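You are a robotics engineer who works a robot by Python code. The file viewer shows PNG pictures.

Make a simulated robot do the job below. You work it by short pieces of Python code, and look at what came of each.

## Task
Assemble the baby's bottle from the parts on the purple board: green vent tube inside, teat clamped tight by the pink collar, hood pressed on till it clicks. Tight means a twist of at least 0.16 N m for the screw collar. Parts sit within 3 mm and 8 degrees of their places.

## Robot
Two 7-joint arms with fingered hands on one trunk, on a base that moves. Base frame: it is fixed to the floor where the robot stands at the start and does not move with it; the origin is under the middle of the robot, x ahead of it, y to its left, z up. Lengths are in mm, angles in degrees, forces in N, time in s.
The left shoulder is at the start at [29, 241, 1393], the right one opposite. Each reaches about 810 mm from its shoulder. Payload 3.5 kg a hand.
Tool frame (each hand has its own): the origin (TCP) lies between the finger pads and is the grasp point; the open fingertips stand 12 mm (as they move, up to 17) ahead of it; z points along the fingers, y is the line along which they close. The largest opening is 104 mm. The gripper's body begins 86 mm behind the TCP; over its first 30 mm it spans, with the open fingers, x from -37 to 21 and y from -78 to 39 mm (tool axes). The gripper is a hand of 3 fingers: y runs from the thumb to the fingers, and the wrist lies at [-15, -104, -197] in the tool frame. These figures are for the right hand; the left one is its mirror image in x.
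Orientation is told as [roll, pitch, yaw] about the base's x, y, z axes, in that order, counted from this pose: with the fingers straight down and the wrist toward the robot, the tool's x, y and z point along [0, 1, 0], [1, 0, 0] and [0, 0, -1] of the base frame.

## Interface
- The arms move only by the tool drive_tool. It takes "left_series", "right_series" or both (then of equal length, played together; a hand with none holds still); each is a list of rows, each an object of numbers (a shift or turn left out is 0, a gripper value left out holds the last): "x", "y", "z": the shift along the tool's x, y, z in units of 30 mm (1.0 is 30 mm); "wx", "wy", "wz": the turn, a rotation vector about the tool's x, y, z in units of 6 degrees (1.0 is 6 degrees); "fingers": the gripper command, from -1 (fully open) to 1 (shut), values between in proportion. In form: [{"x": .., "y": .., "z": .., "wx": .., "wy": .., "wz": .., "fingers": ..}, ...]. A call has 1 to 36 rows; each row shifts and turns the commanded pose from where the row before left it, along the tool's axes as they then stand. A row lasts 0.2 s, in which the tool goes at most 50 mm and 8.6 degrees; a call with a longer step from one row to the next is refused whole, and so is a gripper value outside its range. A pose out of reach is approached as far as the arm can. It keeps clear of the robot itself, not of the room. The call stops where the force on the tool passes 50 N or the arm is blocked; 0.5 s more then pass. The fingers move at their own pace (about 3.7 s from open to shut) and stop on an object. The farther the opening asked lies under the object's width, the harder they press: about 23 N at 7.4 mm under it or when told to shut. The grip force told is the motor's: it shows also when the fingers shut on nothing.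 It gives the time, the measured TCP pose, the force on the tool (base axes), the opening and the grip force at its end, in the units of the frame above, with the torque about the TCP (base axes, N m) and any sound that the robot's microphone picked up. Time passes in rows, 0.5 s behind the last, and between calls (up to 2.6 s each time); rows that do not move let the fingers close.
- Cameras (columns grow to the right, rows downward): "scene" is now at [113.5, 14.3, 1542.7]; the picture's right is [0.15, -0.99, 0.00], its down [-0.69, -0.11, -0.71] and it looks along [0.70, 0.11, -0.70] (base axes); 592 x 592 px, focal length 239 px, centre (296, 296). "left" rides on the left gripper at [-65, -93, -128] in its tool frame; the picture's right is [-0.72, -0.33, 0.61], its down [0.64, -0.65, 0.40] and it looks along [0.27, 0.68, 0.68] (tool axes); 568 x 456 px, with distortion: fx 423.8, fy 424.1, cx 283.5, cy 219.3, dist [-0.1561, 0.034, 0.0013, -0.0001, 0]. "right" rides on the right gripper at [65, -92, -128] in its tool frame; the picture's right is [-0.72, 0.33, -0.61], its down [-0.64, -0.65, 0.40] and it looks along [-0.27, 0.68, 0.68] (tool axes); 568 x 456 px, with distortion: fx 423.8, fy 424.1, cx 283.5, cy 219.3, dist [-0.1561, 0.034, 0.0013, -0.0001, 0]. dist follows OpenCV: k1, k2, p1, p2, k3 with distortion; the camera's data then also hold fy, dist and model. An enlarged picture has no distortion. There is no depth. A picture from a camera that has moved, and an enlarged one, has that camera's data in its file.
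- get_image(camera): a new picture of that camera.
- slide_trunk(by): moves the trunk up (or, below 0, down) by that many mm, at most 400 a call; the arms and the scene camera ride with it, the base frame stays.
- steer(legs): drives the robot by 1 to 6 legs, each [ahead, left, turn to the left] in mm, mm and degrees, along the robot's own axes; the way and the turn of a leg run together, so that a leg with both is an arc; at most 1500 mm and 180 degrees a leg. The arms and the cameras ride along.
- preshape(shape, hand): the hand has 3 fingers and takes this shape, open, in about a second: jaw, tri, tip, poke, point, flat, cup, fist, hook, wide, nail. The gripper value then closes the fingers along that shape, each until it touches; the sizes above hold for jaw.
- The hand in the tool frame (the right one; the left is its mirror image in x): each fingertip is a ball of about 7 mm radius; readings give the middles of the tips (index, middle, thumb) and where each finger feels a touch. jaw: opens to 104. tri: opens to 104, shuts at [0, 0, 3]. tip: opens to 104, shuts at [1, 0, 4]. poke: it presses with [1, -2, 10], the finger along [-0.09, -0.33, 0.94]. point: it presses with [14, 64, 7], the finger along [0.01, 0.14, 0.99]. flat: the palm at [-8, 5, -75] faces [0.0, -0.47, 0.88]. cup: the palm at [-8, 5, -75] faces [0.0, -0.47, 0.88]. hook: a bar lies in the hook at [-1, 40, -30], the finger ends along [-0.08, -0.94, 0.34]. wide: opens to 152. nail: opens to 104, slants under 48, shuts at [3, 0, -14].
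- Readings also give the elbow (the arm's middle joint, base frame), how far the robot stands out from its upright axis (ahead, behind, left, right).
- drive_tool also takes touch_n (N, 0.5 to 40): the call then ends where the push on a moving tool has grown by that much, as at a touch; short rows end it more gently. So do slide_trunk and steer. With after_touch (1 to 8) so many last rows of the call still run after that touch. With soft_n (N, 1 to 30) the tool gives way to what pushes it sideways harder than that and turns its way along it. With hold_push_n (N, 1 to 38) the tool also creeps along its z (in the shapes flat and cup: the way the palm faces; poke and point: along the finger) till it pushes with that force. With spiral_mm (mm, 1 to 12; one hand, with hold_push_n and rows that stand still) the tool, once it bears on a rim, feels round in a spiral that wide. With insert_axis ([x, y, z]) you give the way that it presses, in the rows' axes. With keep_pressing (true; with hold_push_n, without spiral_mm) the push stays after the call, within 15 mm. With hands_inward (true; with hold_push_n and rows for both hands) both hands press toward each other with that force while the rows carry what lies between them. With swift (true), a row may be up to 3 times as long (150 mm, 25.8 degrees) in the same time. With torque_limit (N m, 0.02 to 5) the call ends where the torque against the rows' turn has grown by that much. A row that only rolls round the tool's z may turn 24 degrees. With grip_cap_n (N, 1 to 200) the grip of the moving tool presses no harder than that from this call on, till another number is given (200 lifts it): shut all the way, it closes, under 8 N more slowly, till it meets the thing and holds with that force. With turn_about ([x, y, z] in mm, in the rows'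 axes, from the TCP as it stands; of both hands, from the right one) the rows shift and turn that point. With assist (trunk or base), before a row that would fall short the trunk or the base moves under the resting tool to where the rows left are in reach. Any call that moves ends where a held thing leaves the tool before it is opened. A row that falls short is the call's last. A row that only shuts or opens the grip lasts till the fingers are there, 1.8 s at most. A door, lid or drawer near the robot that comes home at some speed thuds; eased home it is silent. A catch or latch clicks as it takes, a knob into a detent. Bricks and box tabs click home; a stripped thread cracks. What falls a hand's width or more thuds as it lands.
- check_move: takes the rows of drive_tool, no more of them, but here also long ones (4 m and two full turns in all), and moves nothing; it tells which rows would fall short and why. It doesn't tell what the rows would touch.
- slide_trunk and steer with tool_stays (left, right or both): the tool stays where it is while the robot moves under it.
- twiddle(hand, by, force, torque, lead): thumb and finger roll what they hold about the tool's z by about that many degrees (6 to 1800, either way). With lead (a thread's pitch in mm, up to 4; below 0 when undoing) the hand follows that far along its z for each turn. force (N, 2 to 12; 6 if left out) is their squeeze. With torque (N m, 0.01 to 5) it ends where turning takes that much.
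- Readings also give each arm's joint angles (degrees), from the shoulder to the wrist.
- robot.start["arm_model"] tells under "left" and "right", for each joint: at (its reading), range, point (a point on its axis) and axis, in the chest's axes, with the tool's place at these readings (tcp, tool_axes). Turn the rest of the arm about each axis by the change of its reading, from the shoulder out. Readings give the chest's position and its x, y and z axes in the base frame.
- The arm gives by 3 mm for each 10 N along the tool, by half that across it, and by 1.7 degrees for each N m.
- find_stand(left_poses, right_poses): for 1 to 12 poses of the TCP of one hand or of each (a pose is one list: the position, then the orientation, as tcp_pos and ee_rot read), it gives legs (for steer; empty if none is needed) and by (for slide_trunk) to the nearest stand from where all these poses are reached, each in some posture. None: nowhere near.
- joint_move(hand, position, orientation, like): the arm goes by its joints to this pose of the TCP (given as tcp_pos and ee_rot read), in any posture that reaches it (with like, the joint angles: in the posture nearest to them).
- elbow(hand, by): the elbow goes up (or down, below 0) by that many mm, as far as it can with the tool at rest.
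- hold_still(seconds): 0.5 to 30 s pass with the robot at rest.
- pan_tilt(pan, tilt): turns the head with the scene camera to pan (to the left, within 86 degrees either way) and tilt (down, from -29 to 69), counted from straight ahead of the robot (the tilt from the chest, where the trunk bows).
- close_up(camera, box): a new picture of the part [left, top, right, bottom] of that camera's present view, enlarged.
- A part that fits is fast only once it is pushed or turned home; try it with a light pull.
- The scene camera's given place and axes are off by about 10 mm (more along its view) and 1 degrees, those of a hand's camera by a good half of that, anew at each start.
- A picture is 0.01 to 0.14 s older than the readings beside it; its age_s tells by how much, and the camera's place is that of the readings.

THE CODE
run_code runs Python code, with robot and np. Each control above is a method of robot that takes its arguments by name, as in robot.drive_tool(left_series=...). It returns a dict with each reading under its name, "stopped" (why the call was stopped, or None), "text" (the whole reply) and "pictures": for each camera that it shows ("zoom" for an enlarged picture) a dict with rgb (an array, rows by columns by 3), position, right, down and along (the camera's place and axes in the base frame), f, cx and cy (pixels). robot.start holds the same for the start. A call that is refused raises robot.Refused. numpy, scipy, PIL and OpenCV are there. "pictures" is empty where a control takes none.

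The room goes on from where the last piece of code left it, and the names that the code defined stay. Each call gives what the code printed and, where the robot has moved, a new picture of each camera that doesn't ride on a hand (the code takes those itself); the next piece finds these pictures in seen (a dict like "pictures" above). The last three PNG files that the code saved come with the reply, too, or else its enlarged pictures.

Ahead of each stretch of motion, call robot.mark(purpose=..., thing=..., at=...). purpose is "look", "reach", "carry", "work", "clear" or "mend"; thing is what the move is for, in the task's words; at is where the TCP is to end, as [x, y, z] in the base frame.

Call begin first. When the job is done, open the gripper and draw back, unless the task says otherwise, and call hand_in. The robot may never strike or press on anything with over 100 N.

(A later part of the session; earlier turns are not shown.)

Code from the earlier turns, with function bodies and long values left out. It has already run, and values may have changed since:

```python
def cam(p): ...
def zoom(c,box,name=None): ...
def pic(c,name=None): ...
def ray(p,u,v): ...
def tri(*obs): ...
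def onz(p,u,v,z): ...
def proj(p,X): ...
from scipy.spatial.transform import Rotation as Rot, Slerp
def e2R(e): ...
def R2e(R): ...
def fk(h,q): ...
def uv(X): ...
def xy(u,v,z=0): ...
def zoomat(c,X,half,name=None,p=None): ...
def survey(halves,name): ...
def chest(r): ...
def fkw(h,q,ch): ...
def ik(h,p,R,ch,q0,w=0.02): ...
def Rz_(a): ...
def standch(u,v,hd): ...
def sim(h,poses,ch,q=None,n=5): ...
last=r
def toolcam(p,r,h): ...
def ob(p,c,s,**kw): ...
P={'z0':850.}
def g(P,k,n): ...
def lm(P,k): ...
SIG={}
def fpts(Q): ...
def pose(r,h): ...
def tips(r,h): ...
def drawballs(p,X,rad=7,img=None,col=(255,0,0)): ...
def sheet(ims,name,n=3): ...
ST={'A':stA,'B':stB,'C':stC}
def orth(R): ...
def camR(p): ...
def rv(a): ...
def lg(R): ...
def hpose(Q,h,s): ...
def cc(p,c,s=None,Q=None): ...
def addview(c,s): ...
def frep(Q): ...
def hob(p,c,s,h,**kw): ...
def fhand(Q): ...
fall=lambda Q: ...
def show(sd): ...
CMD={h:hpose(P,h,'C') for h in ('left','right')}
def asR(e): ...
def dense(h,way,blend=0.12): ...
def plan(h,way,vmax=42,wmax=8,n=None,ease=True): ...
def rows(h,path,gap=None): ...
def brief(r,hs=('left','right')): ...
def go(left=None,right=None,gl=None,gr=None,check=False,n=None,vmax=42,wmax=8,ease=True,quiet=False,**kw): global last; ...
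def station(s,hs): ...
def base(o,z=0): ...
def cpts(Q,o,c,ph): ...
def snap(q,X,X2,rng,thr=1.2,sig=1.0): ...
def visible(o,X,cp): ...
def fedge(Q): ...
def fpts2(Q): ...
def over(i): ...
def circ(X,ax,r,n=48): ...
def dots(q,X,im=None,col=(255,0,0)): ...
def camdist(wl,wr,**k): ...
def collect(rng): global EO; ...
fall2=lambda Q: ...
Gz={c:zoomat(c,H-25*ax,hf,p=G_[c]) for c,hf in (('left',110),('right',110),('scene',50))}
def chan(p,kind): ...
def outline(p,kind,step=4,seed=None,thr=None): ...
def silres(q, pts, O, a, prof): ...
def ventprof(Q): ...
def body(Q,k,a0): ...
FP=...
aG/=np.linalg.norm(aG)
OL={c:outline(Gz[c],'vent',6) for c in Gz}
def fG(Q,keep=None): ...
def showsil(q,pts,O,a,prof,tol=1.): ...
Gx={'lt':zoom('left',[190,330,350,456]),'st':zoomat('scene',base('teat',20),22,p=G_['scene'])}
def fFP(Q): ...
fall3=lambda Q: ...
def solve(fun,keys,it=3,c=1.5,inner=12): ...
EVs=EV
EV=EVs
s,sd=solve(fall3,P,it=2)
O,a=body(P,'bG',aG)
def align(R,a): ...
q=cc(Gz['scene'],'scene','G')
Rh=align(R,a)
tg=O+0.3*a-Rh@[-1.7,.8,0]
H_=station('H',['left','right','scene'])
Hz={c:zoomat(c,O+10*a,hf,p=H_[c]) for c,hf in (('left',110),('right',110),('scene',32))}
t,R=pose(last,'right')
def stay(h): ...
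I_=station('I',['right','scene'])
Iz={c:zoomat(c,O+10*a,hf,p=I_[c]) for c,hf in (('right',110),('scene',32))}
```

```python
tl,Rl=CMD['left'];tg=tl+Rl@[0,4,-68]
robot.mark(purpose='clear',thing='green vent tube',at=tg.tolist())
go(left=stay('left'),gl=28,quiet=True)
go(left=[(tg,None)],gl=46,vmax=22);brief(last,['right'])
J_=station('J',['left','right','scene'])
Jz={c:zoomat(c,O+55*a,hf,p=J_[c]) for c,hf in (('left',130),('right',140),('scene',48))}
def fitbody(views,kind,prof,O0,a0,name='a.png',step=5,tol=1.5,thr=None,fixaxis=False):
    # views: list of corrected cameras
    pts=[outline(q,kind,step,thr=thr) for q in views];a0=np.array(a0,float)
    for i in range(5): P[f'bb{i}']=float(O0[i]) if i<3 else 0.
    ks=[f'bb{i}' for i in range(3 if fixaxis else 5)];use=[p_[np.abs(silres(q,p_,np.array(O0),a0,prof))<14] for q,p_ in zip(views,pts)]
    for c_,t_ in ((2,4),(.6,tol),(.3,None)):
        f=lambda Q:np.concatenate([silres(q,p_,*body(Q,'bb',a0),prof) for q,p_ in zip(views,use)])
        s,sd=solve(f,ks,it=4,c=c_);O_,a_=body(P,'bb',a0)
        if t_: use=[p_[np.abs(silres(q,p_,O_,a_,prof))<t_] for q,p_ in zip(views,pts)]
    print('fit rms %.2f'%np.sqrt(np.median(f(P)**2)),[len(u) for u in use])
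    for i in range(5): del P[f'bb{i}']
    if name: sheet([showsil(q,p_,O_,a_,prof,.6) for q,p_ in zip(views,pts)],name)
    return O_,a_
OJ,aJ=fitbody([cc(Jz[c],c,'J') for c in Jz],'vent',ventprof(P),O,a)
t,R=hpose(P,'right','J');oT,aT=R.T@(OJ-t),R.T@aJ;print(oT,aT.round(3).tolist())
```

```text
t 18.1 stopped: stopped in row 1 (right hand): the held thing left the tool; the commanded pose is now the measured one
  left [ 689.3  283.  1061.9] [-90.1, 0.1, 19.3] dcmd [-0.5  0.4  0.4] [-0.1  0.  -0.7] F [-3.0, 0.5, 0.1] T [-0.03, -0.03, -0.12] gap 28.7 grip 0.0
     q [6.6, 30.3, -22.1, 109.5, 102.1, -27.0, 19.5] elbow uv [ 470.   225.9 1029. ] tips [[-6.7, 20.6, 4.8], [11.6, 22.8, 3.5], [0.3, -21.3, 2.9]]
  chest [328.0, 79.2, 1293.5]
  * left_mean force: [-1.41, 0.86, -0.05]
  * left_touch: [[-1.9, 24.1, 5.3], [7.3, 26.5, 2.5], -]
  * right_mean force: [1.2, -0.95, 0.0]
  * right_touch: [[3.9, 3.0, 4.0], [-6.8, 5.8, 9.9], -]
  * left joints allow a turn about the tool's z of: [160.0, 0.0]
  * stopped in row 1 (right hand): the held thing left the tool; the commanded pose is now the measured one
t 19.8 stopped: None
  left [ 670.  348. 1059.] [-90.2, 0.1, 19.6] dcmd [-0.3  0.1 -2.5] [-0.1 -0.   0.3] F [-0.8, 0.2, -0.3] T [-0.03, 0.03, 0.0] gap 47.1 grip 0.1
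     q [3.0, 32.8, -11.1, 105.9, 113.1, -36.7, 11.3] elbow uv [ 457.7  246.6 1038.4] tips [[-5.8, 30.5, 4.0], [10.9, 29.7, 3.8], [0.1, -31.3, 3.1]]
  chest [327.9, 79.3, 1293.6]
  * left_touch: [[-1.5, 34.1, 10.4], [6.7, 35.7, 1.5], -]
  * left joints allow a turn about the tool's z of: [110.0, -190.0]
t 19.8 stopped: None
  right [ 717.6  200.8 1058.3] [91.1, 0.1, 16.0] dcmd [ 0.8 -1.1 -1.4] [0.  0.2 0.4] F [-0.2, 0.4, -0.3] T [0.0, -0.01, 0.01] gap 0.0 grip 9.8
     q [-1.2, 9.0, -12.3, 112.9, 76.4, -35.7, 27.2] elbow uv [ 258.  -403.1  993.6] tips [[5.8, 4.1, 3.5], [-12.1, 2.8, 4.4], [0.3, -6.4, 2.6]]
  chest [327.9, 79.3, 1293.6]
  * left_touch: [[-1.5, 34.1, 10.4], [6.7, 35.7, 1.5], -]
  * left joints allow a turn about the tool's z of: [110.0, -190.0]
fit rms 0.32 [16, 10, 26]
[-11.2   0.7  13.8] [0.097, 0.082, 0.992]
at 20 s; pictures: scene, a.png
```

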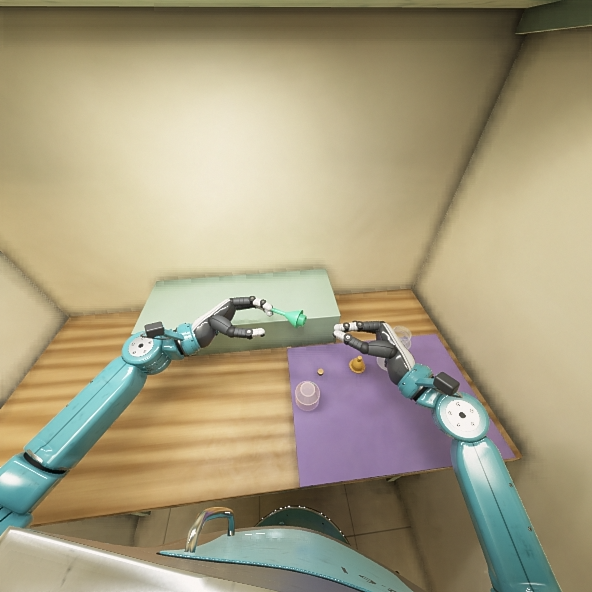

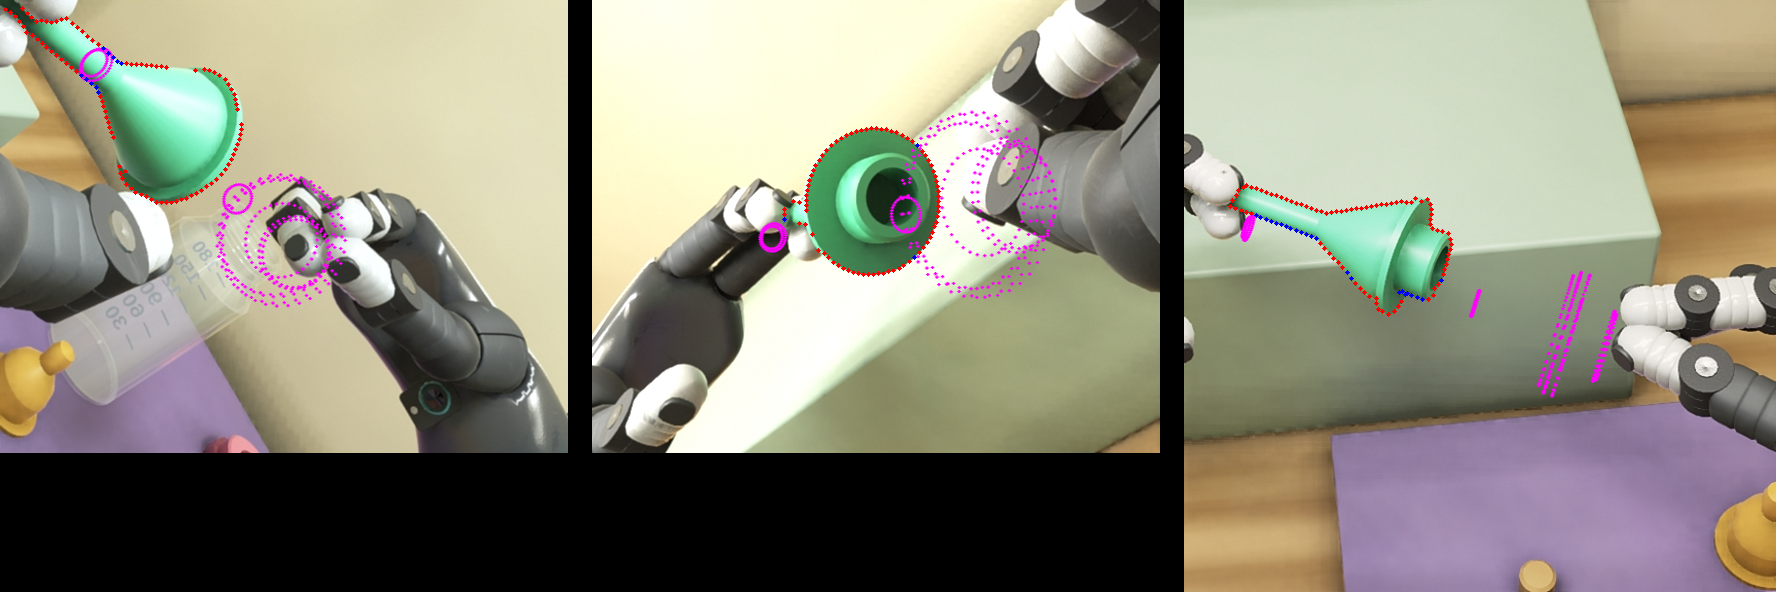

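```python
qs={c:cc(Jz[c],c,'J') for c in Jz}
O0,e=tri((qs['right'],890-592,197),(qs['scene'],1439-1184,266));print(O0,e)
tl,Rl=hpose(P,'left','J');W0=tl+Rl@[2.6,35,6];a0=(W0-O0)/np.linalg.norm(W0-O0)
Jz={c:zoomat(c,O0+50*a0,hf,p=J_[c]) for c,hf in (('left',110),('right',70),('scene',42))}
OJ,aJ=fitbody([cc(Jz[c],c,'J') for c in Jz],'vent',ventprof(P),O0,a0,name='b.png')
print(OJ,aJ.round(3).tolist(),'in left tool',Rl.T@(OJ-tl),(Rl.T@aJ).round(3).tolist(),'tip',Rl.T@(OJ+125.5*aJ-tl))
sheet([J_['left']['rgb'],J_['right']['rgb'],Jz['scene']['rgb']]+[zoomat(c,W0,hf,p=J_[c])['rgb'] for c,hf in (('left',60),('right',45),('scene',22))],'a.png')
```

```text
[ 711.2  274.8 1054.3] [1.1 1.1]
fit rms 0.36 [121, 157, 113]
[ 710.9  274.9 1052.9] [-0.072, 0.996, 0.043] in left tool [ 6.4 14.  82.6] [-0.047, 0.267, -0.963] tip [  0.5  47.5 -38.2]
at 20 s; pictures: b.png, a.png
```

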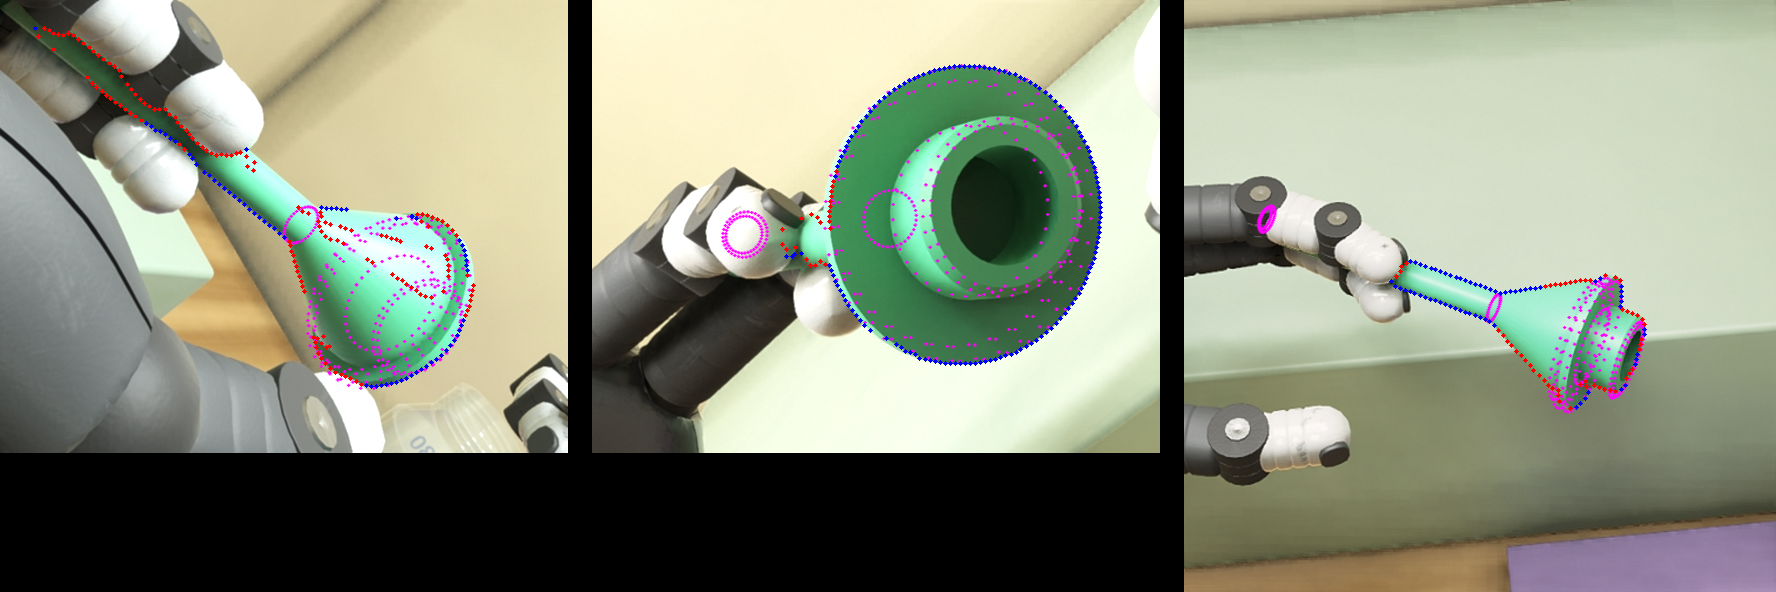

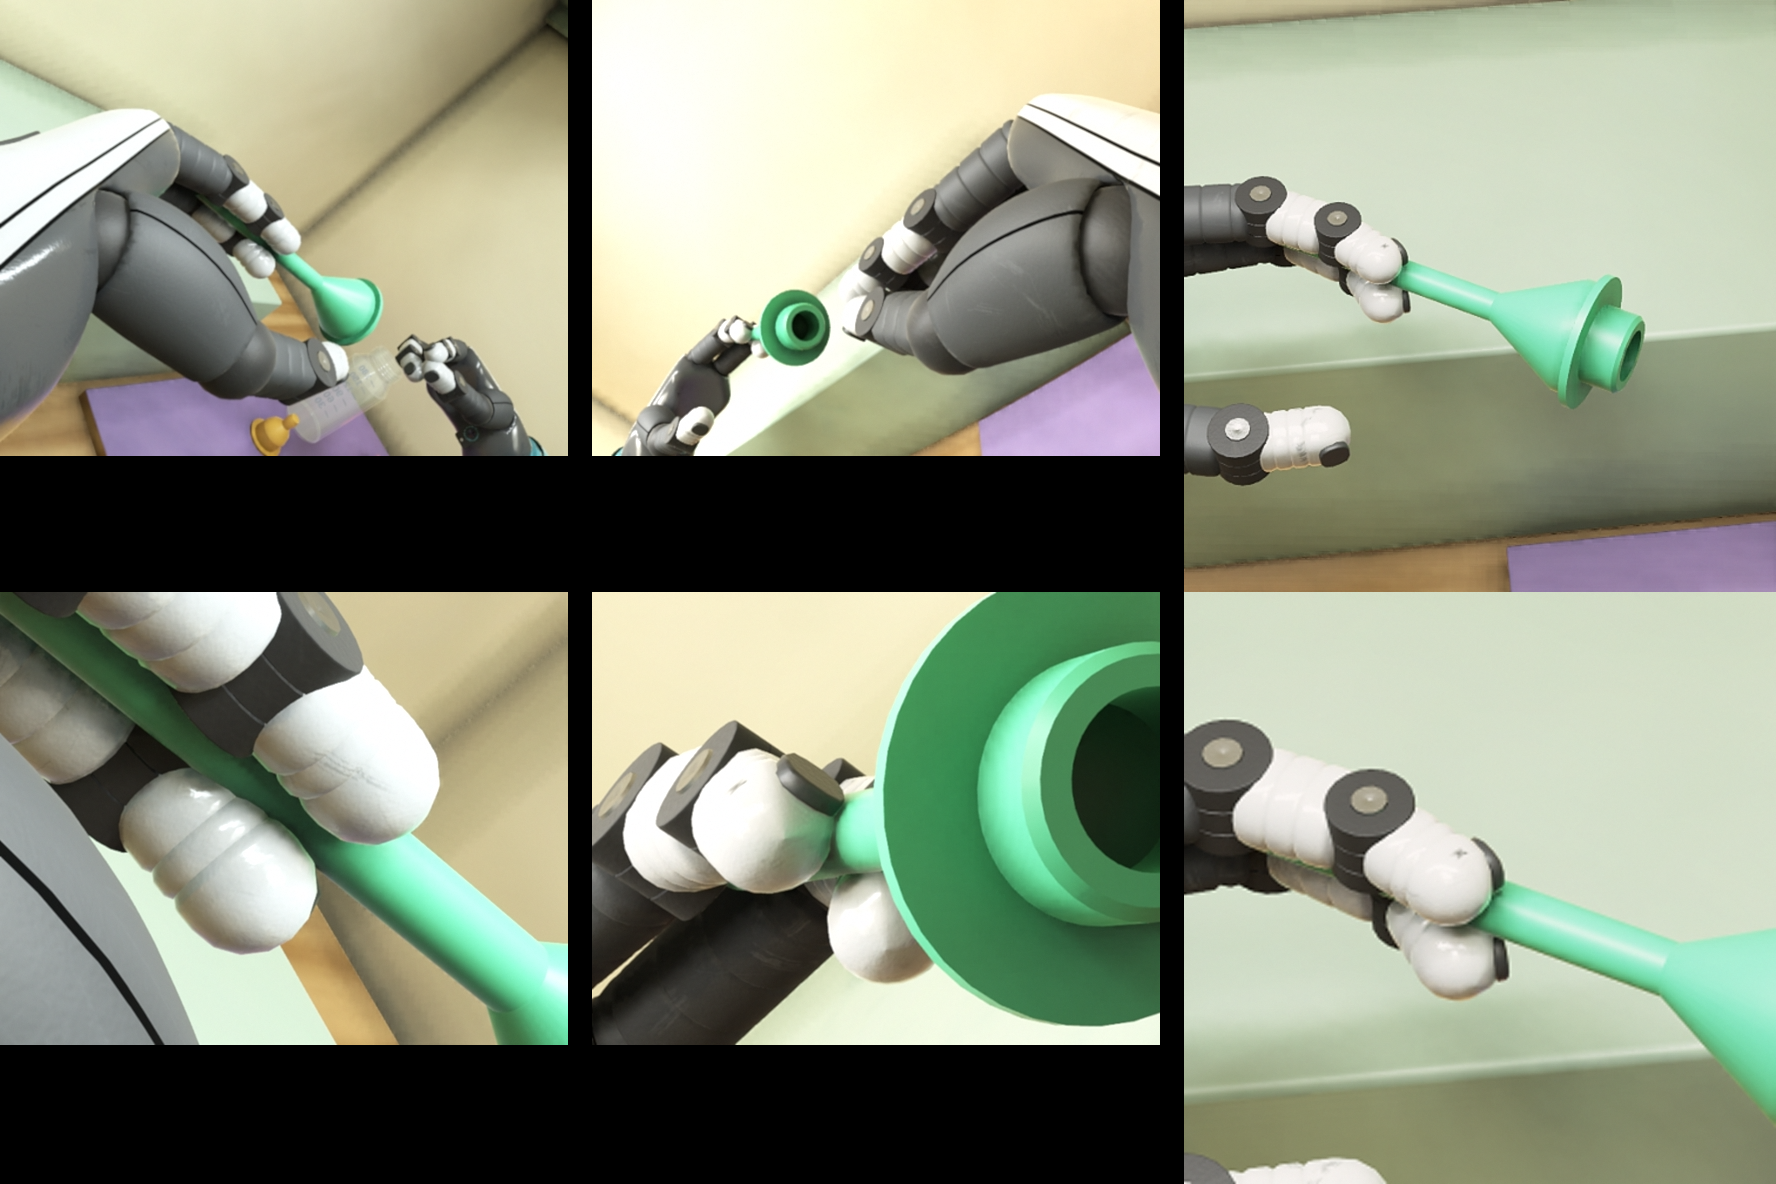

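```python
for h in('left','right'): CMD[h]=hpose(P,h,'J')
Rh=align(CMD['right'][1],aJ);tg=OJ-1.0*aJ-Rh@[-2,.3,0]
w=[(tg-22*aJ,Rh),(tg,Rh)]
go(right=w,vmax=11,check=True)
robot.mark(purpose='mend',thing='green vent tube (take its stub again)',at=tg.tolist())
go(right=w,gr=36,vmax=11)
K_=station('K',['left','right','scene'])
Kz={c:zoomat(c,OJ+25*aJ,hf,p=K_[c]) for c,hf in (('left',100),('right',100),('scene',36))}
OK_,aK=fitbody([cc(Kz[c],c,'K') for c in Kz],'vent',ventprof(P),OJ,aJ,name='b.png')
t,R=hpose(P,'right','K');print(OK_,R.T@(OK_-t),(R.T@aK).round(3).tolist())
O2,a2=fitbody([cc(Kz['right'],'right','K')],'vent',ventprof(P),OK_,aK,name=None,fixaxis=True);print('right cam only',R.T@(O2-t))
t_,R_=hpose(P,'right','H');O2,a2=fitbody([cc(Hz['right'],'right','H')],'vent',ventprof(P),O,a,name=None,fixaxis=True);print('first try, right cam only',R_.T@(O2-t_))
t_,R_=hpose(P,'right','I');O2,a2=fitbody([cc(Iz[c],c,'I') for c in Iz],'vent',ventprof(P),O,a,name=None);print('first try gripped',R_.T@(O2-t_),(R_.T@a2).round(3).tolist())
sheet([v['rgb'] for v in Kz.values()],'a.png')
```

```text
8 rows: every row is in reach
right fingertips at the last pose, as now bent (base frame): [[714.0, 278.0, 1062.0], [713.0, 278.0, 1045.0], [705.0, 276.0, 1055.0]]
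t 22.3 stopped: None
  right [ 711.4  273.3 1055.6] [92.4, 0.3, 4.0] dcmd [ 0.7 -0.5  0.8] [-0.1 -0.2 -0.1] F [0.5, -0.5, -0.2] T [0.01, 0.02, 0.01] gap 35.7 grip 0.0
     q [-1.9, -2.3, -23.3, 109.2, 44.5, -19.4, 44.8] elbow uv [ 269.  -338.5  991.1] tips [[6.1, 25.4, 4.2], [-10.4, 24.7, 3.9], [-0.1, -26.5, 3.5]]
  chest [328.1, 79.3, 1293.5]
  * left_touch: [[-2.0, 39.1, -10.6], [6.4, 37.7, -1.3], -]
  * right joints allow a turn about the tool's z of: [0.0, -260.0]
fit rms 0.20 [122, 133, 119]
[ 715.3  274.7 1054.1] [-1.6  4.   1.1] [-0.017, -0.044, 0.999]
fit rms 0.20 [134]
right cam only [-1.5  3.8  0.6]
fit rms 0.24 [105]
first try, right cam only [-1.1  4.2 -0.6]
fit rms 0.28 [80, 150]
first try gripped [-2.8  1.2  2.2] [0.021, 0.034, 0.999]
at 22 s; pictures: scene, b.png, a.png
```

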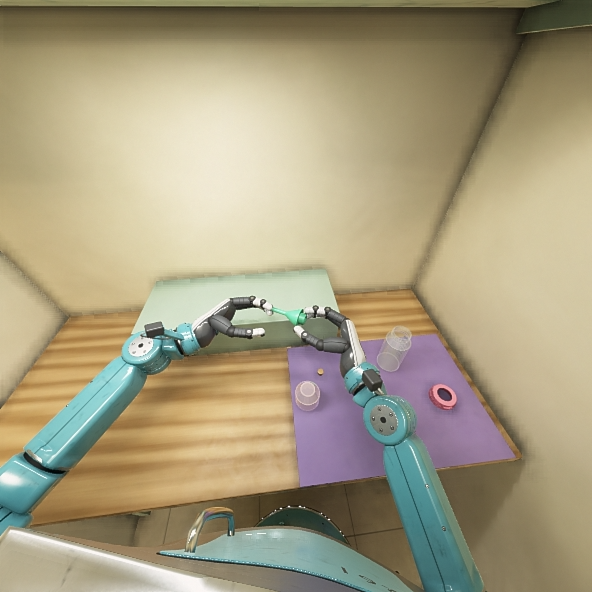

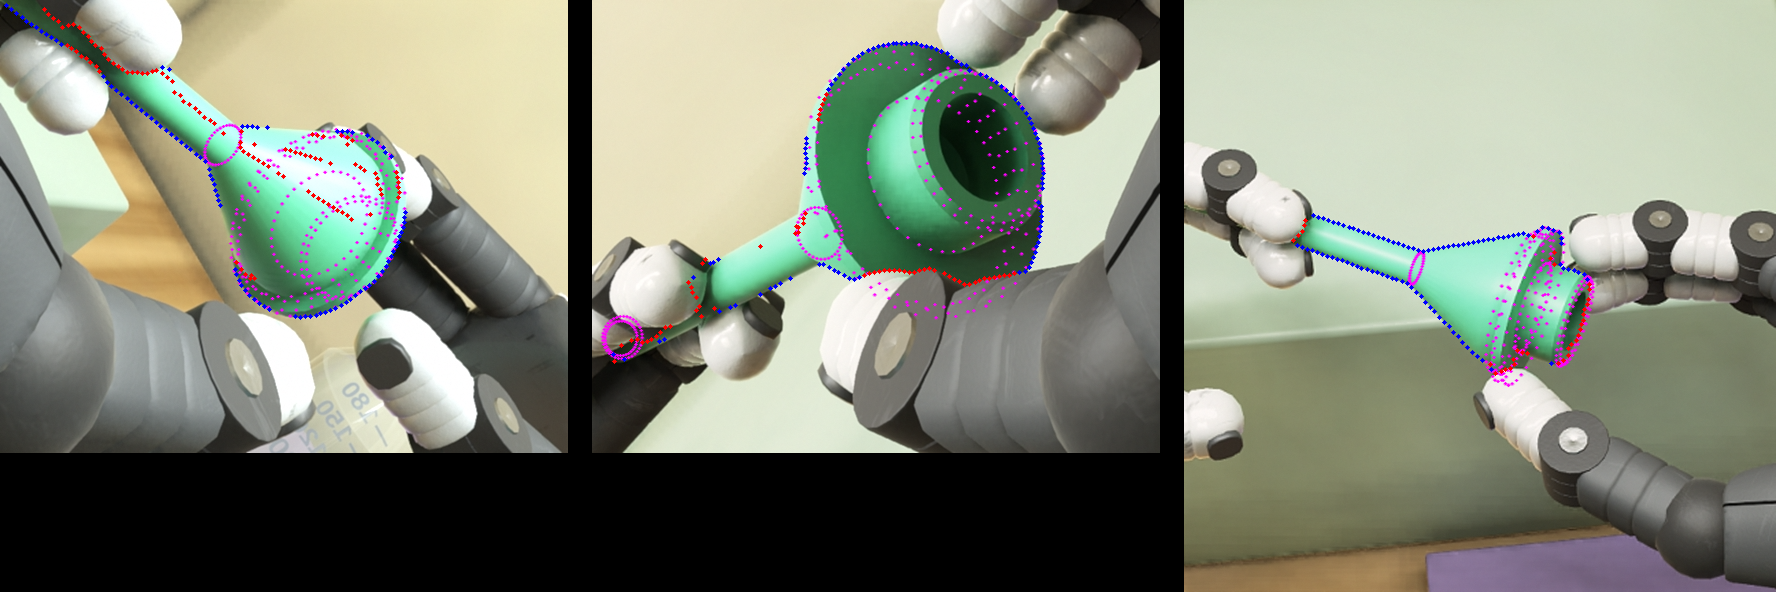

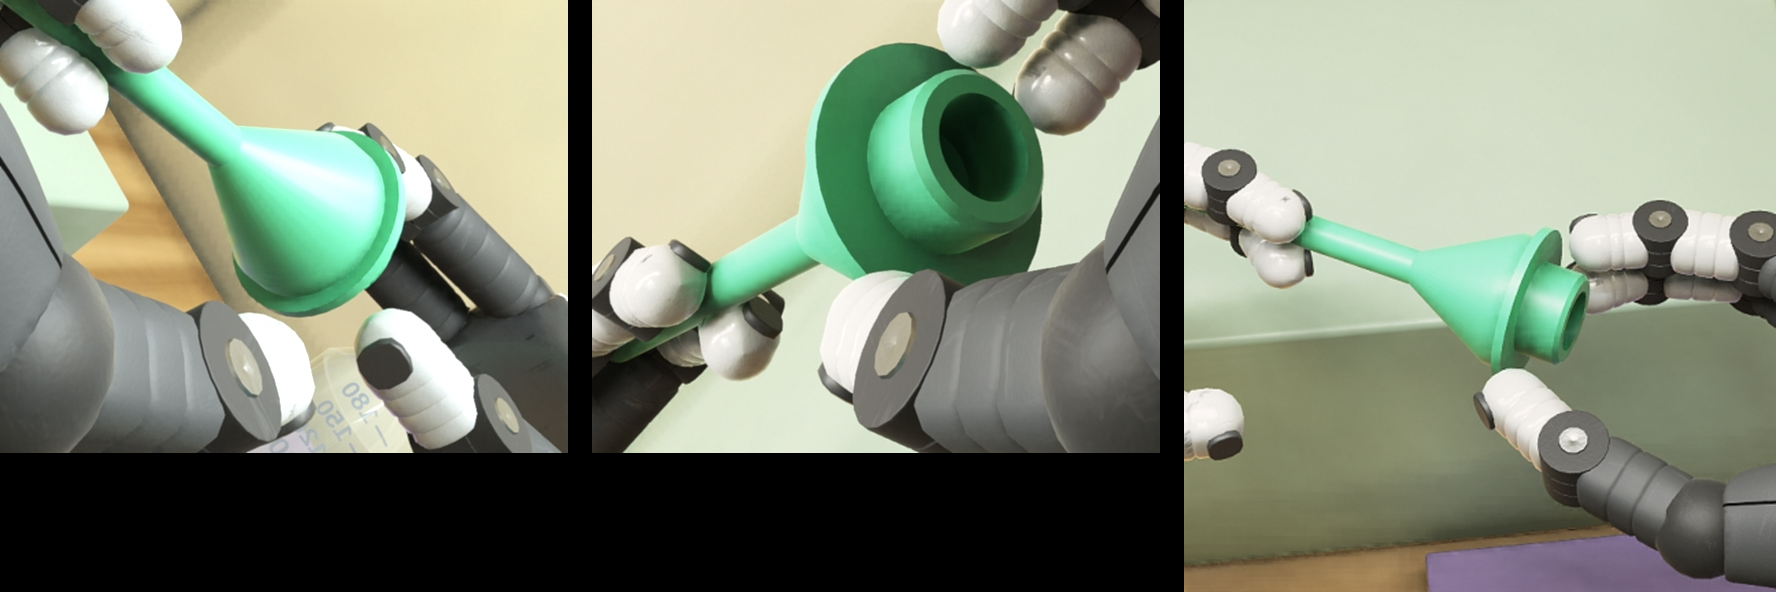

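```python
for s_,zz,O_,a_ in (('J',Jz,OJ,aJ),('K',Kz,OK_,aK)):
    tl,Rl=hpose(P,'left',s_);O2,a2=fitbody([cc(zz['left'],'left',s_)],'vent',ventprof(P),O_,a_,name=None,thr=.2)
    print(s_,tl,Rl.T@(O_-tl),(Rl.T@a_).round(3).tolist(),'left only',Rl.T@(O2-tl),(Rl.T@a2).round(3).tolist(),ST[s_]['left_fingertips'],ST[s_]['left_finger_gap'],[v['age_s'] for v in zz.values()])
r_=robot.get_image(camera='left');print(r_['text'])
K2={c:zoomat(c,OJ+25*aJ,hf,p=K_[c]) for c,hf in (('left',100),('right',100),('scene',36))}
O3,a3=fitbody([cc(K2[c],c,'K') for c in K2],'vent',ventprof(P),OK_,aK,name=None);print(O3,OK_)
sheet([J_['left']['rgb'],K_['left']['rgb'],r_['pictures']['left']['rgb']],'a.png')
```

```text
fit rms 0.17 [160]
J [ 670.  348. 1059.] [ 6.4 14.  82.6] [-0.047, 0.267, -0.963] left only [ 5.6 15.5 84. ] [-0.038, 0.228, -0.973] [[-5.8, 30.5, 4.0], [10.9, 29.7, 3.8], [0.1, -31.3, 3.1]] 47.1 [0.098, 0.099, 0.088]
fit rms 0.14 [148]
K [ 670.3  347.6 1059.1] [ 5.3 18.  83.8] [-0.029, 0.226, -0.974] left only [ 5.3 18.  84. ] [-0.031, 0.22, -0.975] [[-5.8, 30.5, 4.0], [10.9, 29.7, 3.8], [0.1, -31.3, 3.1]] 46.0 [0.109, 0.11, 0.099]
taken
fit rms 0.19 [138, 133, 118]
[ 715.4  274.7 1054.1] [ 715.3  274.7 1054.1]
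at 22 s; pictures: a.png
```

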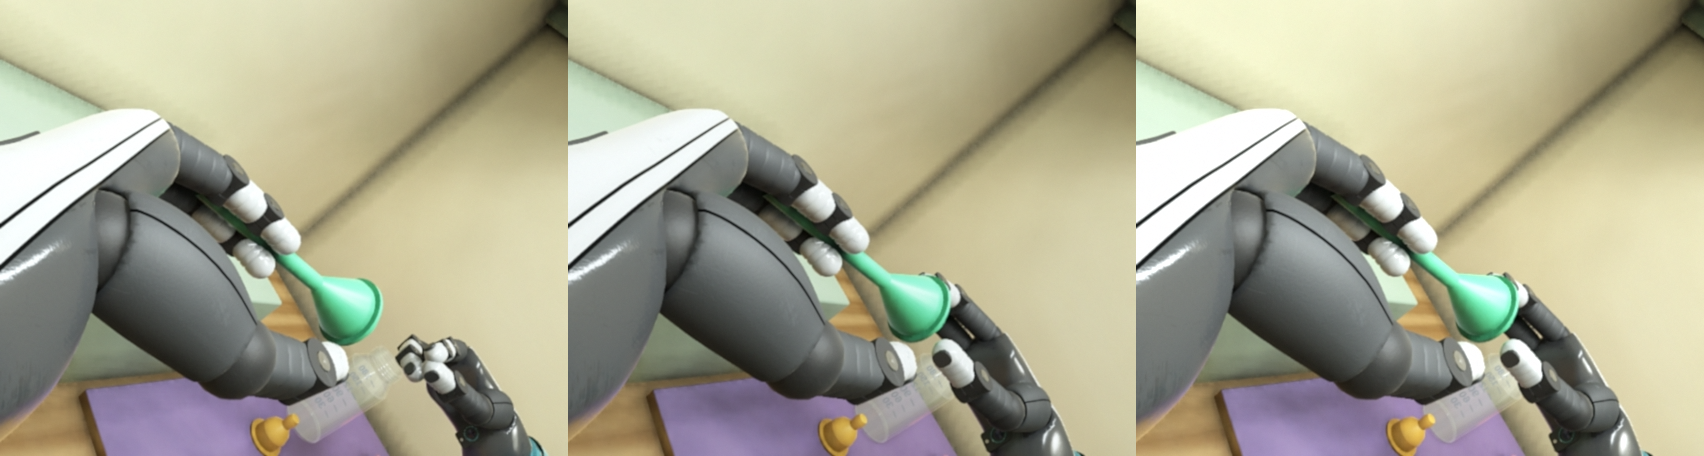

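```python
CMD['right']=hpose(P,'right','K');t,R=CMD['right'];tg=t+R@[0.4,3.4,1.6]
robot.mark(purpose='mend',thing='green vent tube (grip its stub)',at=tg.tolist())
rw=rows('right',[(tg,R),(tg,R)],0)
last=robot.drive_tool(right_series=rw,grip_cap_n=7.5);CMD['right']=(tg,R);brief(last,['right'])
L_=station('L',['left','right','scene'])
Lz_={c:zoomat(c,OK_+25*aK,hf,p=L_[c]) for c,hf in (('left',100),('right',100),('scene',36))}
OL_,aL=fitbody([cc(Lz_[c],c,'L') for c in Lz_],'vent',ventprof(P),OK_,aK,name='b.png')
for h in('left','right'):
    t,R=hpose(P,h,'L');print(h,OL_,R.T@(OL_-t),(R.T@aL).round(3).tolist())
sheet([v['rgb'] for v in Lz_.values()],'a.png')
```

```text
t 23.1 stopped: None
  right [ 714.1  274.8 1055.2] [92.4, 0.3, 4.0] dcmd [-0.6 -0.3 -0.8] [0. 0. 0.] F [-0.3, -1.2, -0.7] T [-0.01, 0.03, -0.04] gap 21.7 grip 2.6
     q [-1.0, -1.5, -23.8, 108.6, 43.4, -18.8, 46.8] elbow uv [ 272.8 -344.2  991.4] tips [[6.3, 16.8, 5.0], [-10.7, 20.4, 4.1], [-0.2, -19.5, 2.8]]
  chest [327.9, 79.3, 1293.8]
  * left_touch: [[-2.1, 39.1, -12.1], [4.8, 48.1, -38.3], -]
  * right_touch: [[1.7, 18.4, 12.4], -, [-1.0, -15.9, 5.8]]
  * right joints allow a turn about the tool's z of: [0.0, -300.0]
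fit rms 0.21 [143, 111, 114]
left [ 712.4  274.8 1054. ] [ 5.4 15.3 83.2] [-0.033, 0.243, -0.969]
right [ 712.4  274.8 1054. ] [-1.2 -1.7  0.1] [-0.012, -0.026, 1.0]
at 23 s; pictures: scene, b.png, a.png
```

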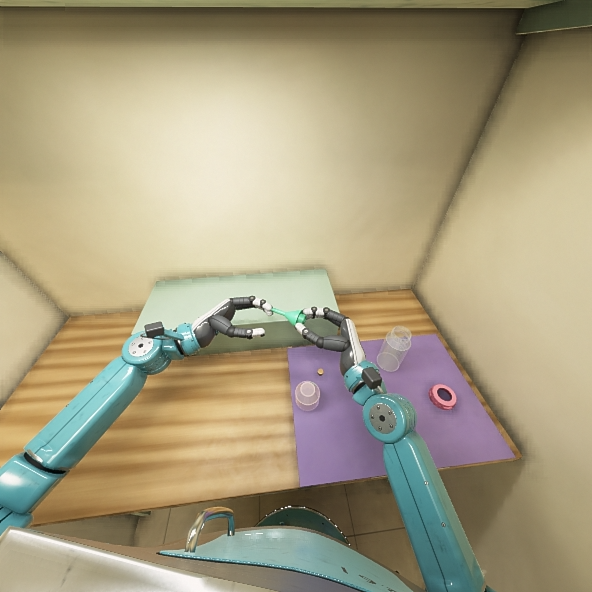

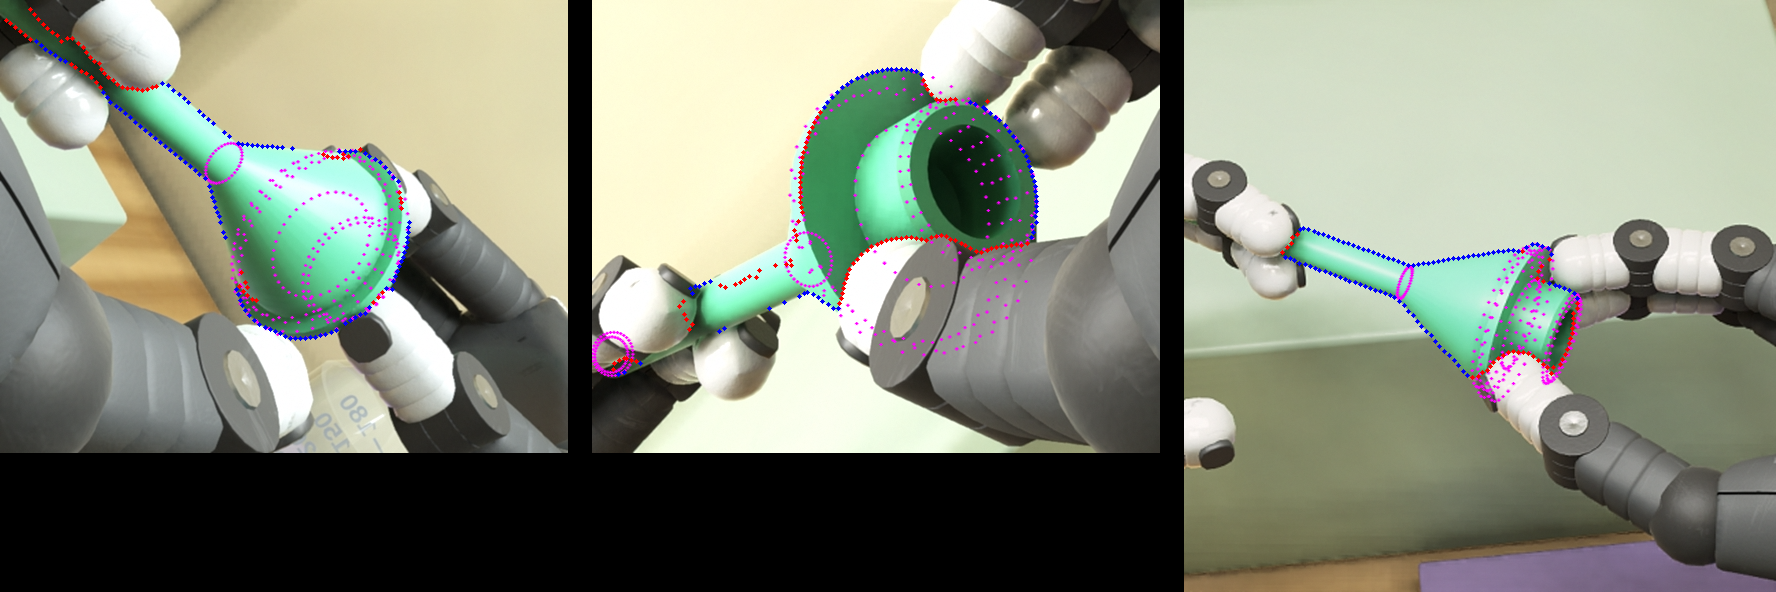

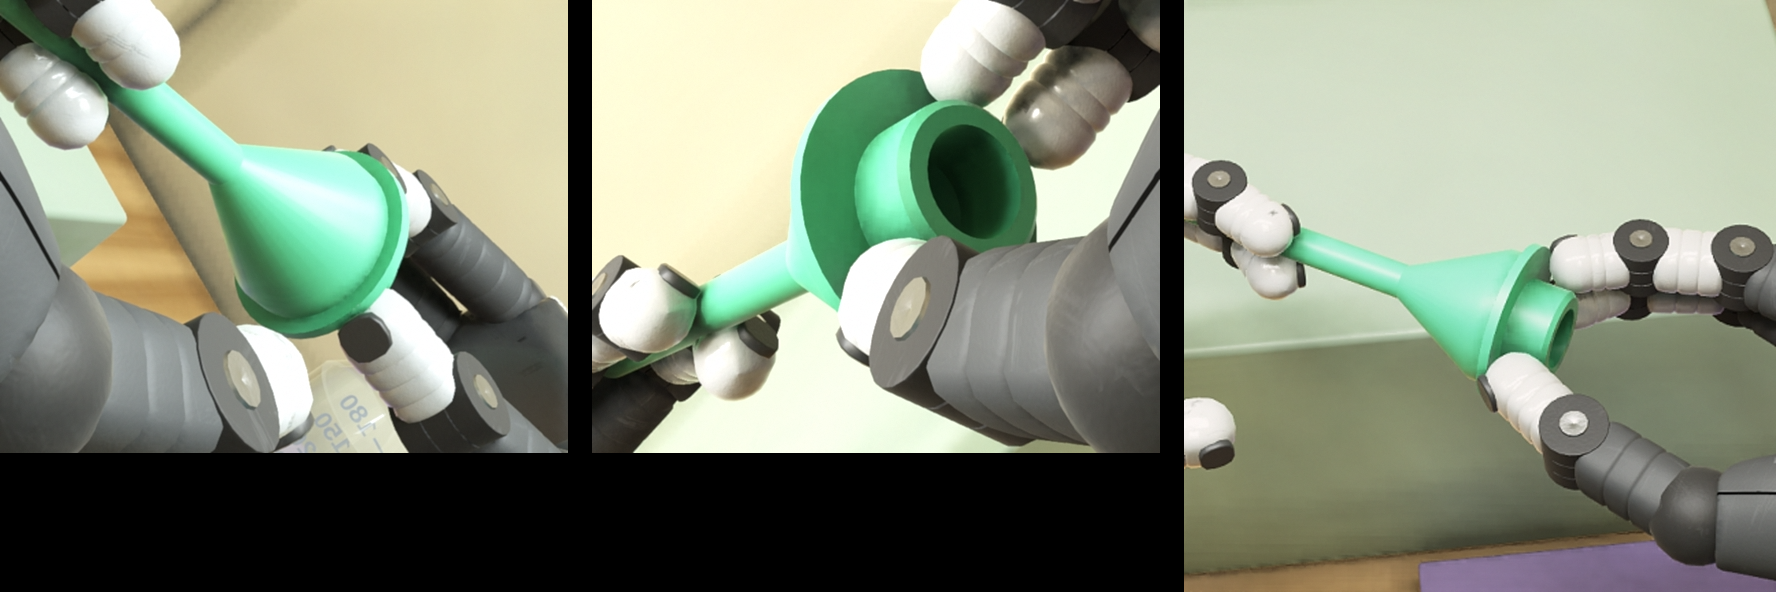

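```python
go(right=stay('right'),gr=0,n=2,grip_cap_n=9)
def ventlook(s,O_,a_,hf=(100,100,36),d=25):
    S_=station(s,['left','right','scene'])
    zz={c:zoomat(c,O_+d*a_,h_,p=S_[c]) for c,h_ in zip(('left','right','scene'),hf)}
    O_,a_=fitbody([cc(zz[c],c,s) for c in zz],'vent',ventprof(P),O_,a_,name='b.png')
    for h in('left','right'):
        t,R=hpose(P,h,s);print(h,O_,R.T@(O_-t),(R.T@a_).round(3).tolist())
    sheet([v['rgb'] for v in zz.values()],'a.png');return O_,a_
OM,aM=ventlook('M',OL_,aL)
```

```text
t 24.0 stopped: None
  right [ 714.2  274.6 1055.3] [92.2, 0.3, 3.8] dcmd [-0.5 -0.5 -0.7] [-0.2 -0.  -0.2] F [0.5, -1.1, 0.1] T [-0.05, 0.0, -0.08] gap 20.2 grip 6.9
     q [-1.1, -1.6, -23.7, 108.7, 43.3, -18.8, 46.7] elbow uv [ 272.8 -344.2  991.4] tips [[5.5, 14.6, 4.1], [-11.1, 18.7, 4.3], [-0.2, -19.5, 2.8]]
  chest [327.9, 79.2, 1293.8]
  * left_mean force: [-0.99, 1.53, 0.21]
  * left_touch: [[-1.7, 39.0, -12.6], [7.5, 37.2, -0.1], -]
  * right_mean force: [0.88, -1.14, 0.02]
  * right_touch: [[3.6, 8.9, 4.1], [-6.4, 17.3, 12.5], [-1.5, -19.1, 9.4]]
  * right joints allow a turn about the tool's z of: [0.0, -300.0]
fit rms 0.25 [133, 109, 114]
left [ 712.7  275.1 1053.9] [ 5.4 15.6 83.1] [-0.032, 0.245, -0.969]
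right [ 712.7  275.1 1053.9] [-1.4 -1.4  0.6] [-0.01, -0.03, 0.999]
at 24 s; pictures: scene, b.png, a.png
```

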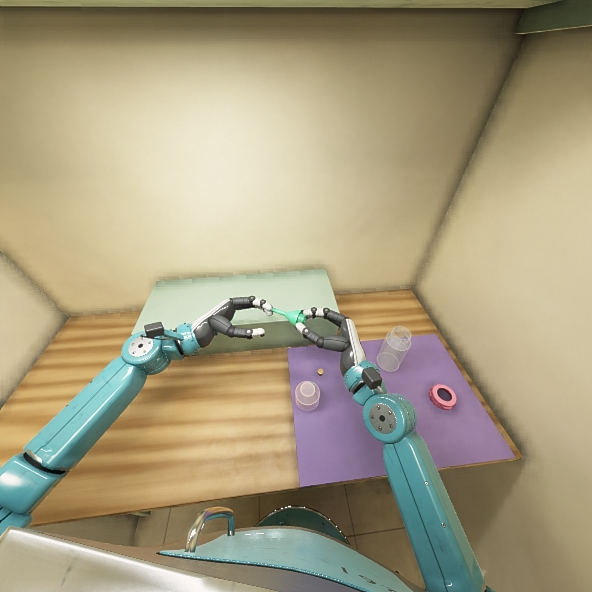

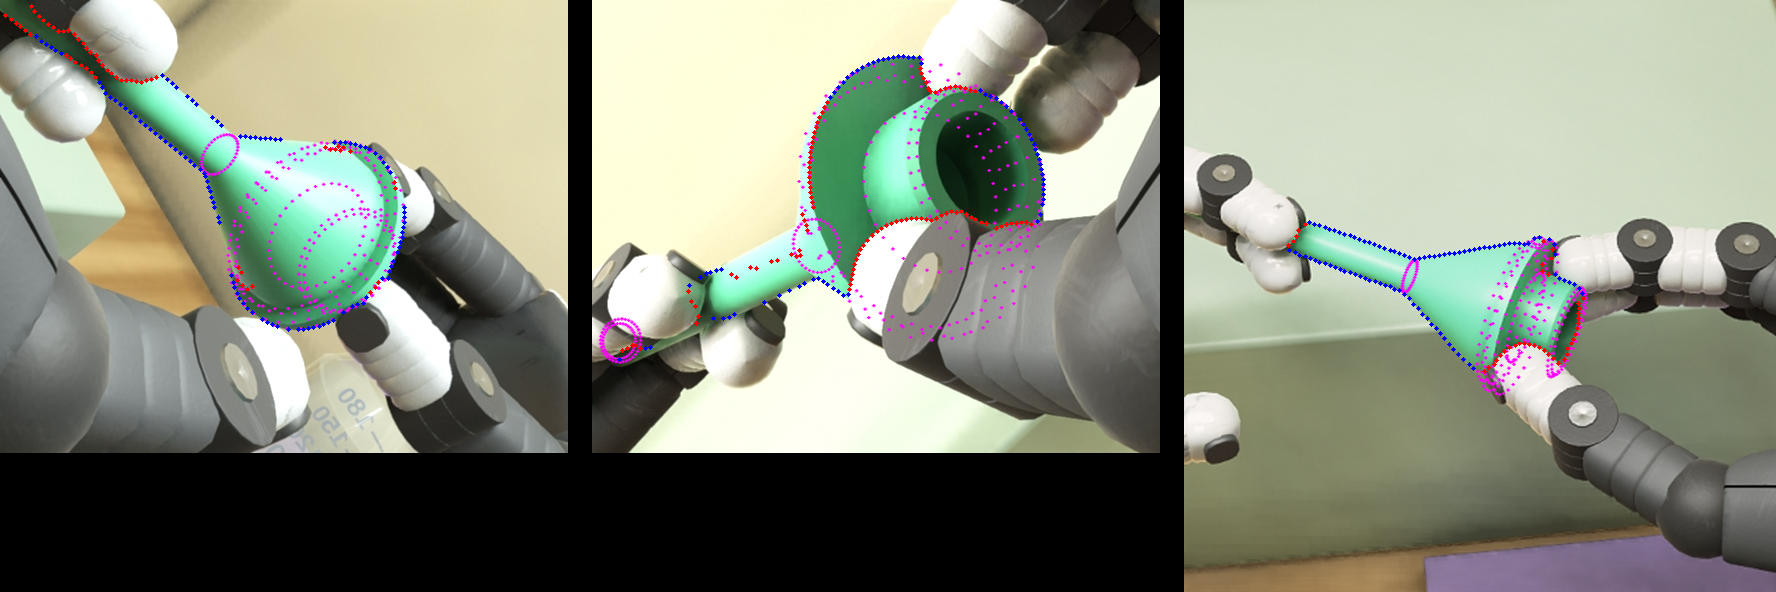

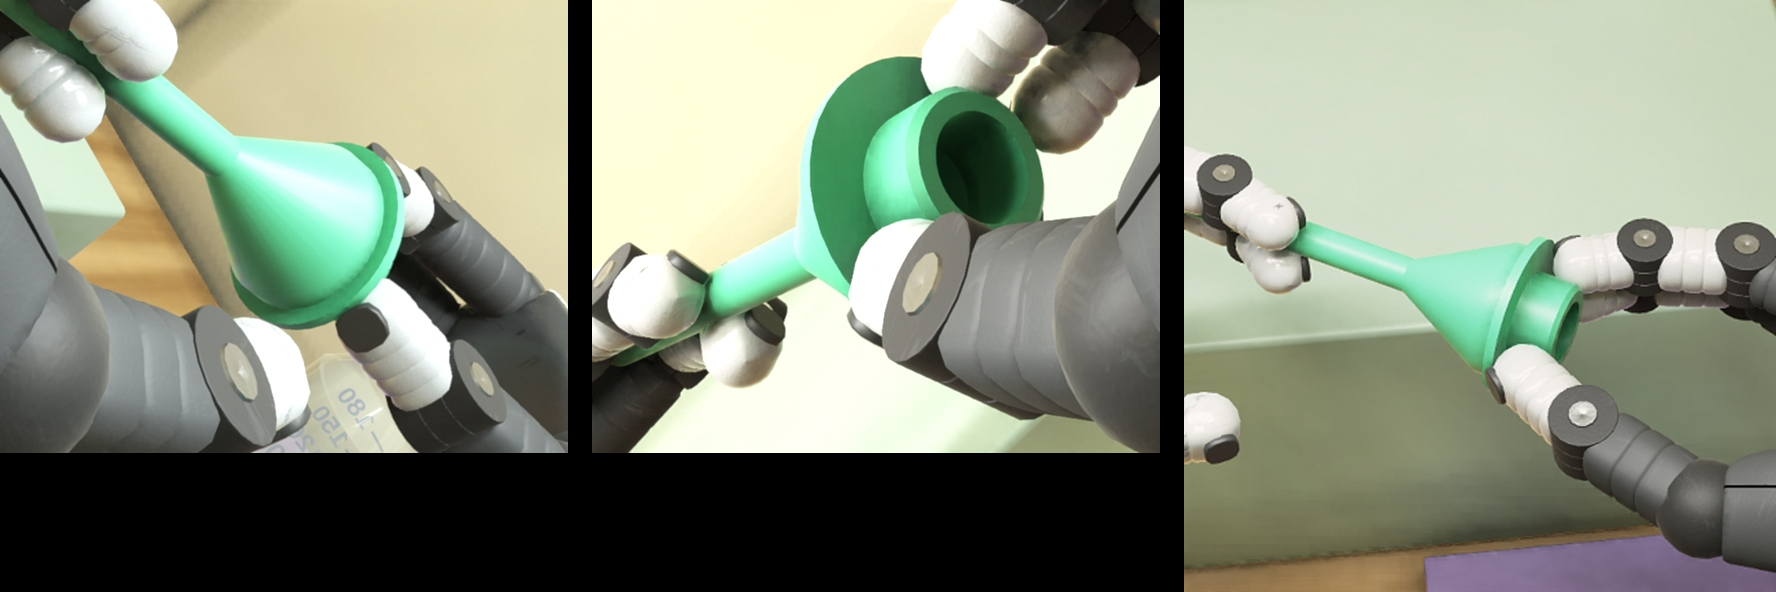

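```python
go(right=stay('right'),gr=0,n=2,grip_cap_n=15)
ON,aN=ventlook('N',OM,aM)
```

```text
t 24.9 stopped: None
  right [ 713.9  274.8 1055.3] [92.3, 0.5, 4.1] dcmd [-0.8 -0.3 -0.7] [-0.1  0.2  0.1] F [1.2, -1.7, -0.3] T [0.0, 0.0, 0.07] gap 20.5 grip 14.3
     q [-1.0, -1.5, -23.8, 108.7, 43.5, -18.9, 46.8] elbow uv [ 273.6 -343.8  993.2] tips [[6.1, 13.9, 2.9], [-11.1, 18.7, 4.3], [-0.3, -19.7, 2.6]]
  chest [327.9, 79.2, 1293.8]
  * left_mean force: [-0.5, 1.33, 0.15]
  * left_touch: [[-3.2, 39.0, -12.7], [7.4, 36.8, 0.3], -]
  * right_mean force: [0.55, -1.18, -0.25]
  * right_touch: [[4.8, 9.7, 2.6], [-6.4, 18.0, 12.0], [-1.8, -19.9, 9.5]]
  * right joints allow a turn about the tool's z of: [0.0, -300.0]
fit rms 0.24 [135, 109, 115]
left [ 712.6  274.9 1053.9] [ 5.2 15.6 83. ] [-0.034, 0.244, -0.969]
right [ 712.6  274.9 1053.9] [-1.4 -1.3  0.2] [-0.008, -0.024, 1.0]
at 25 s; pictures: scene, b.png, a.png
```

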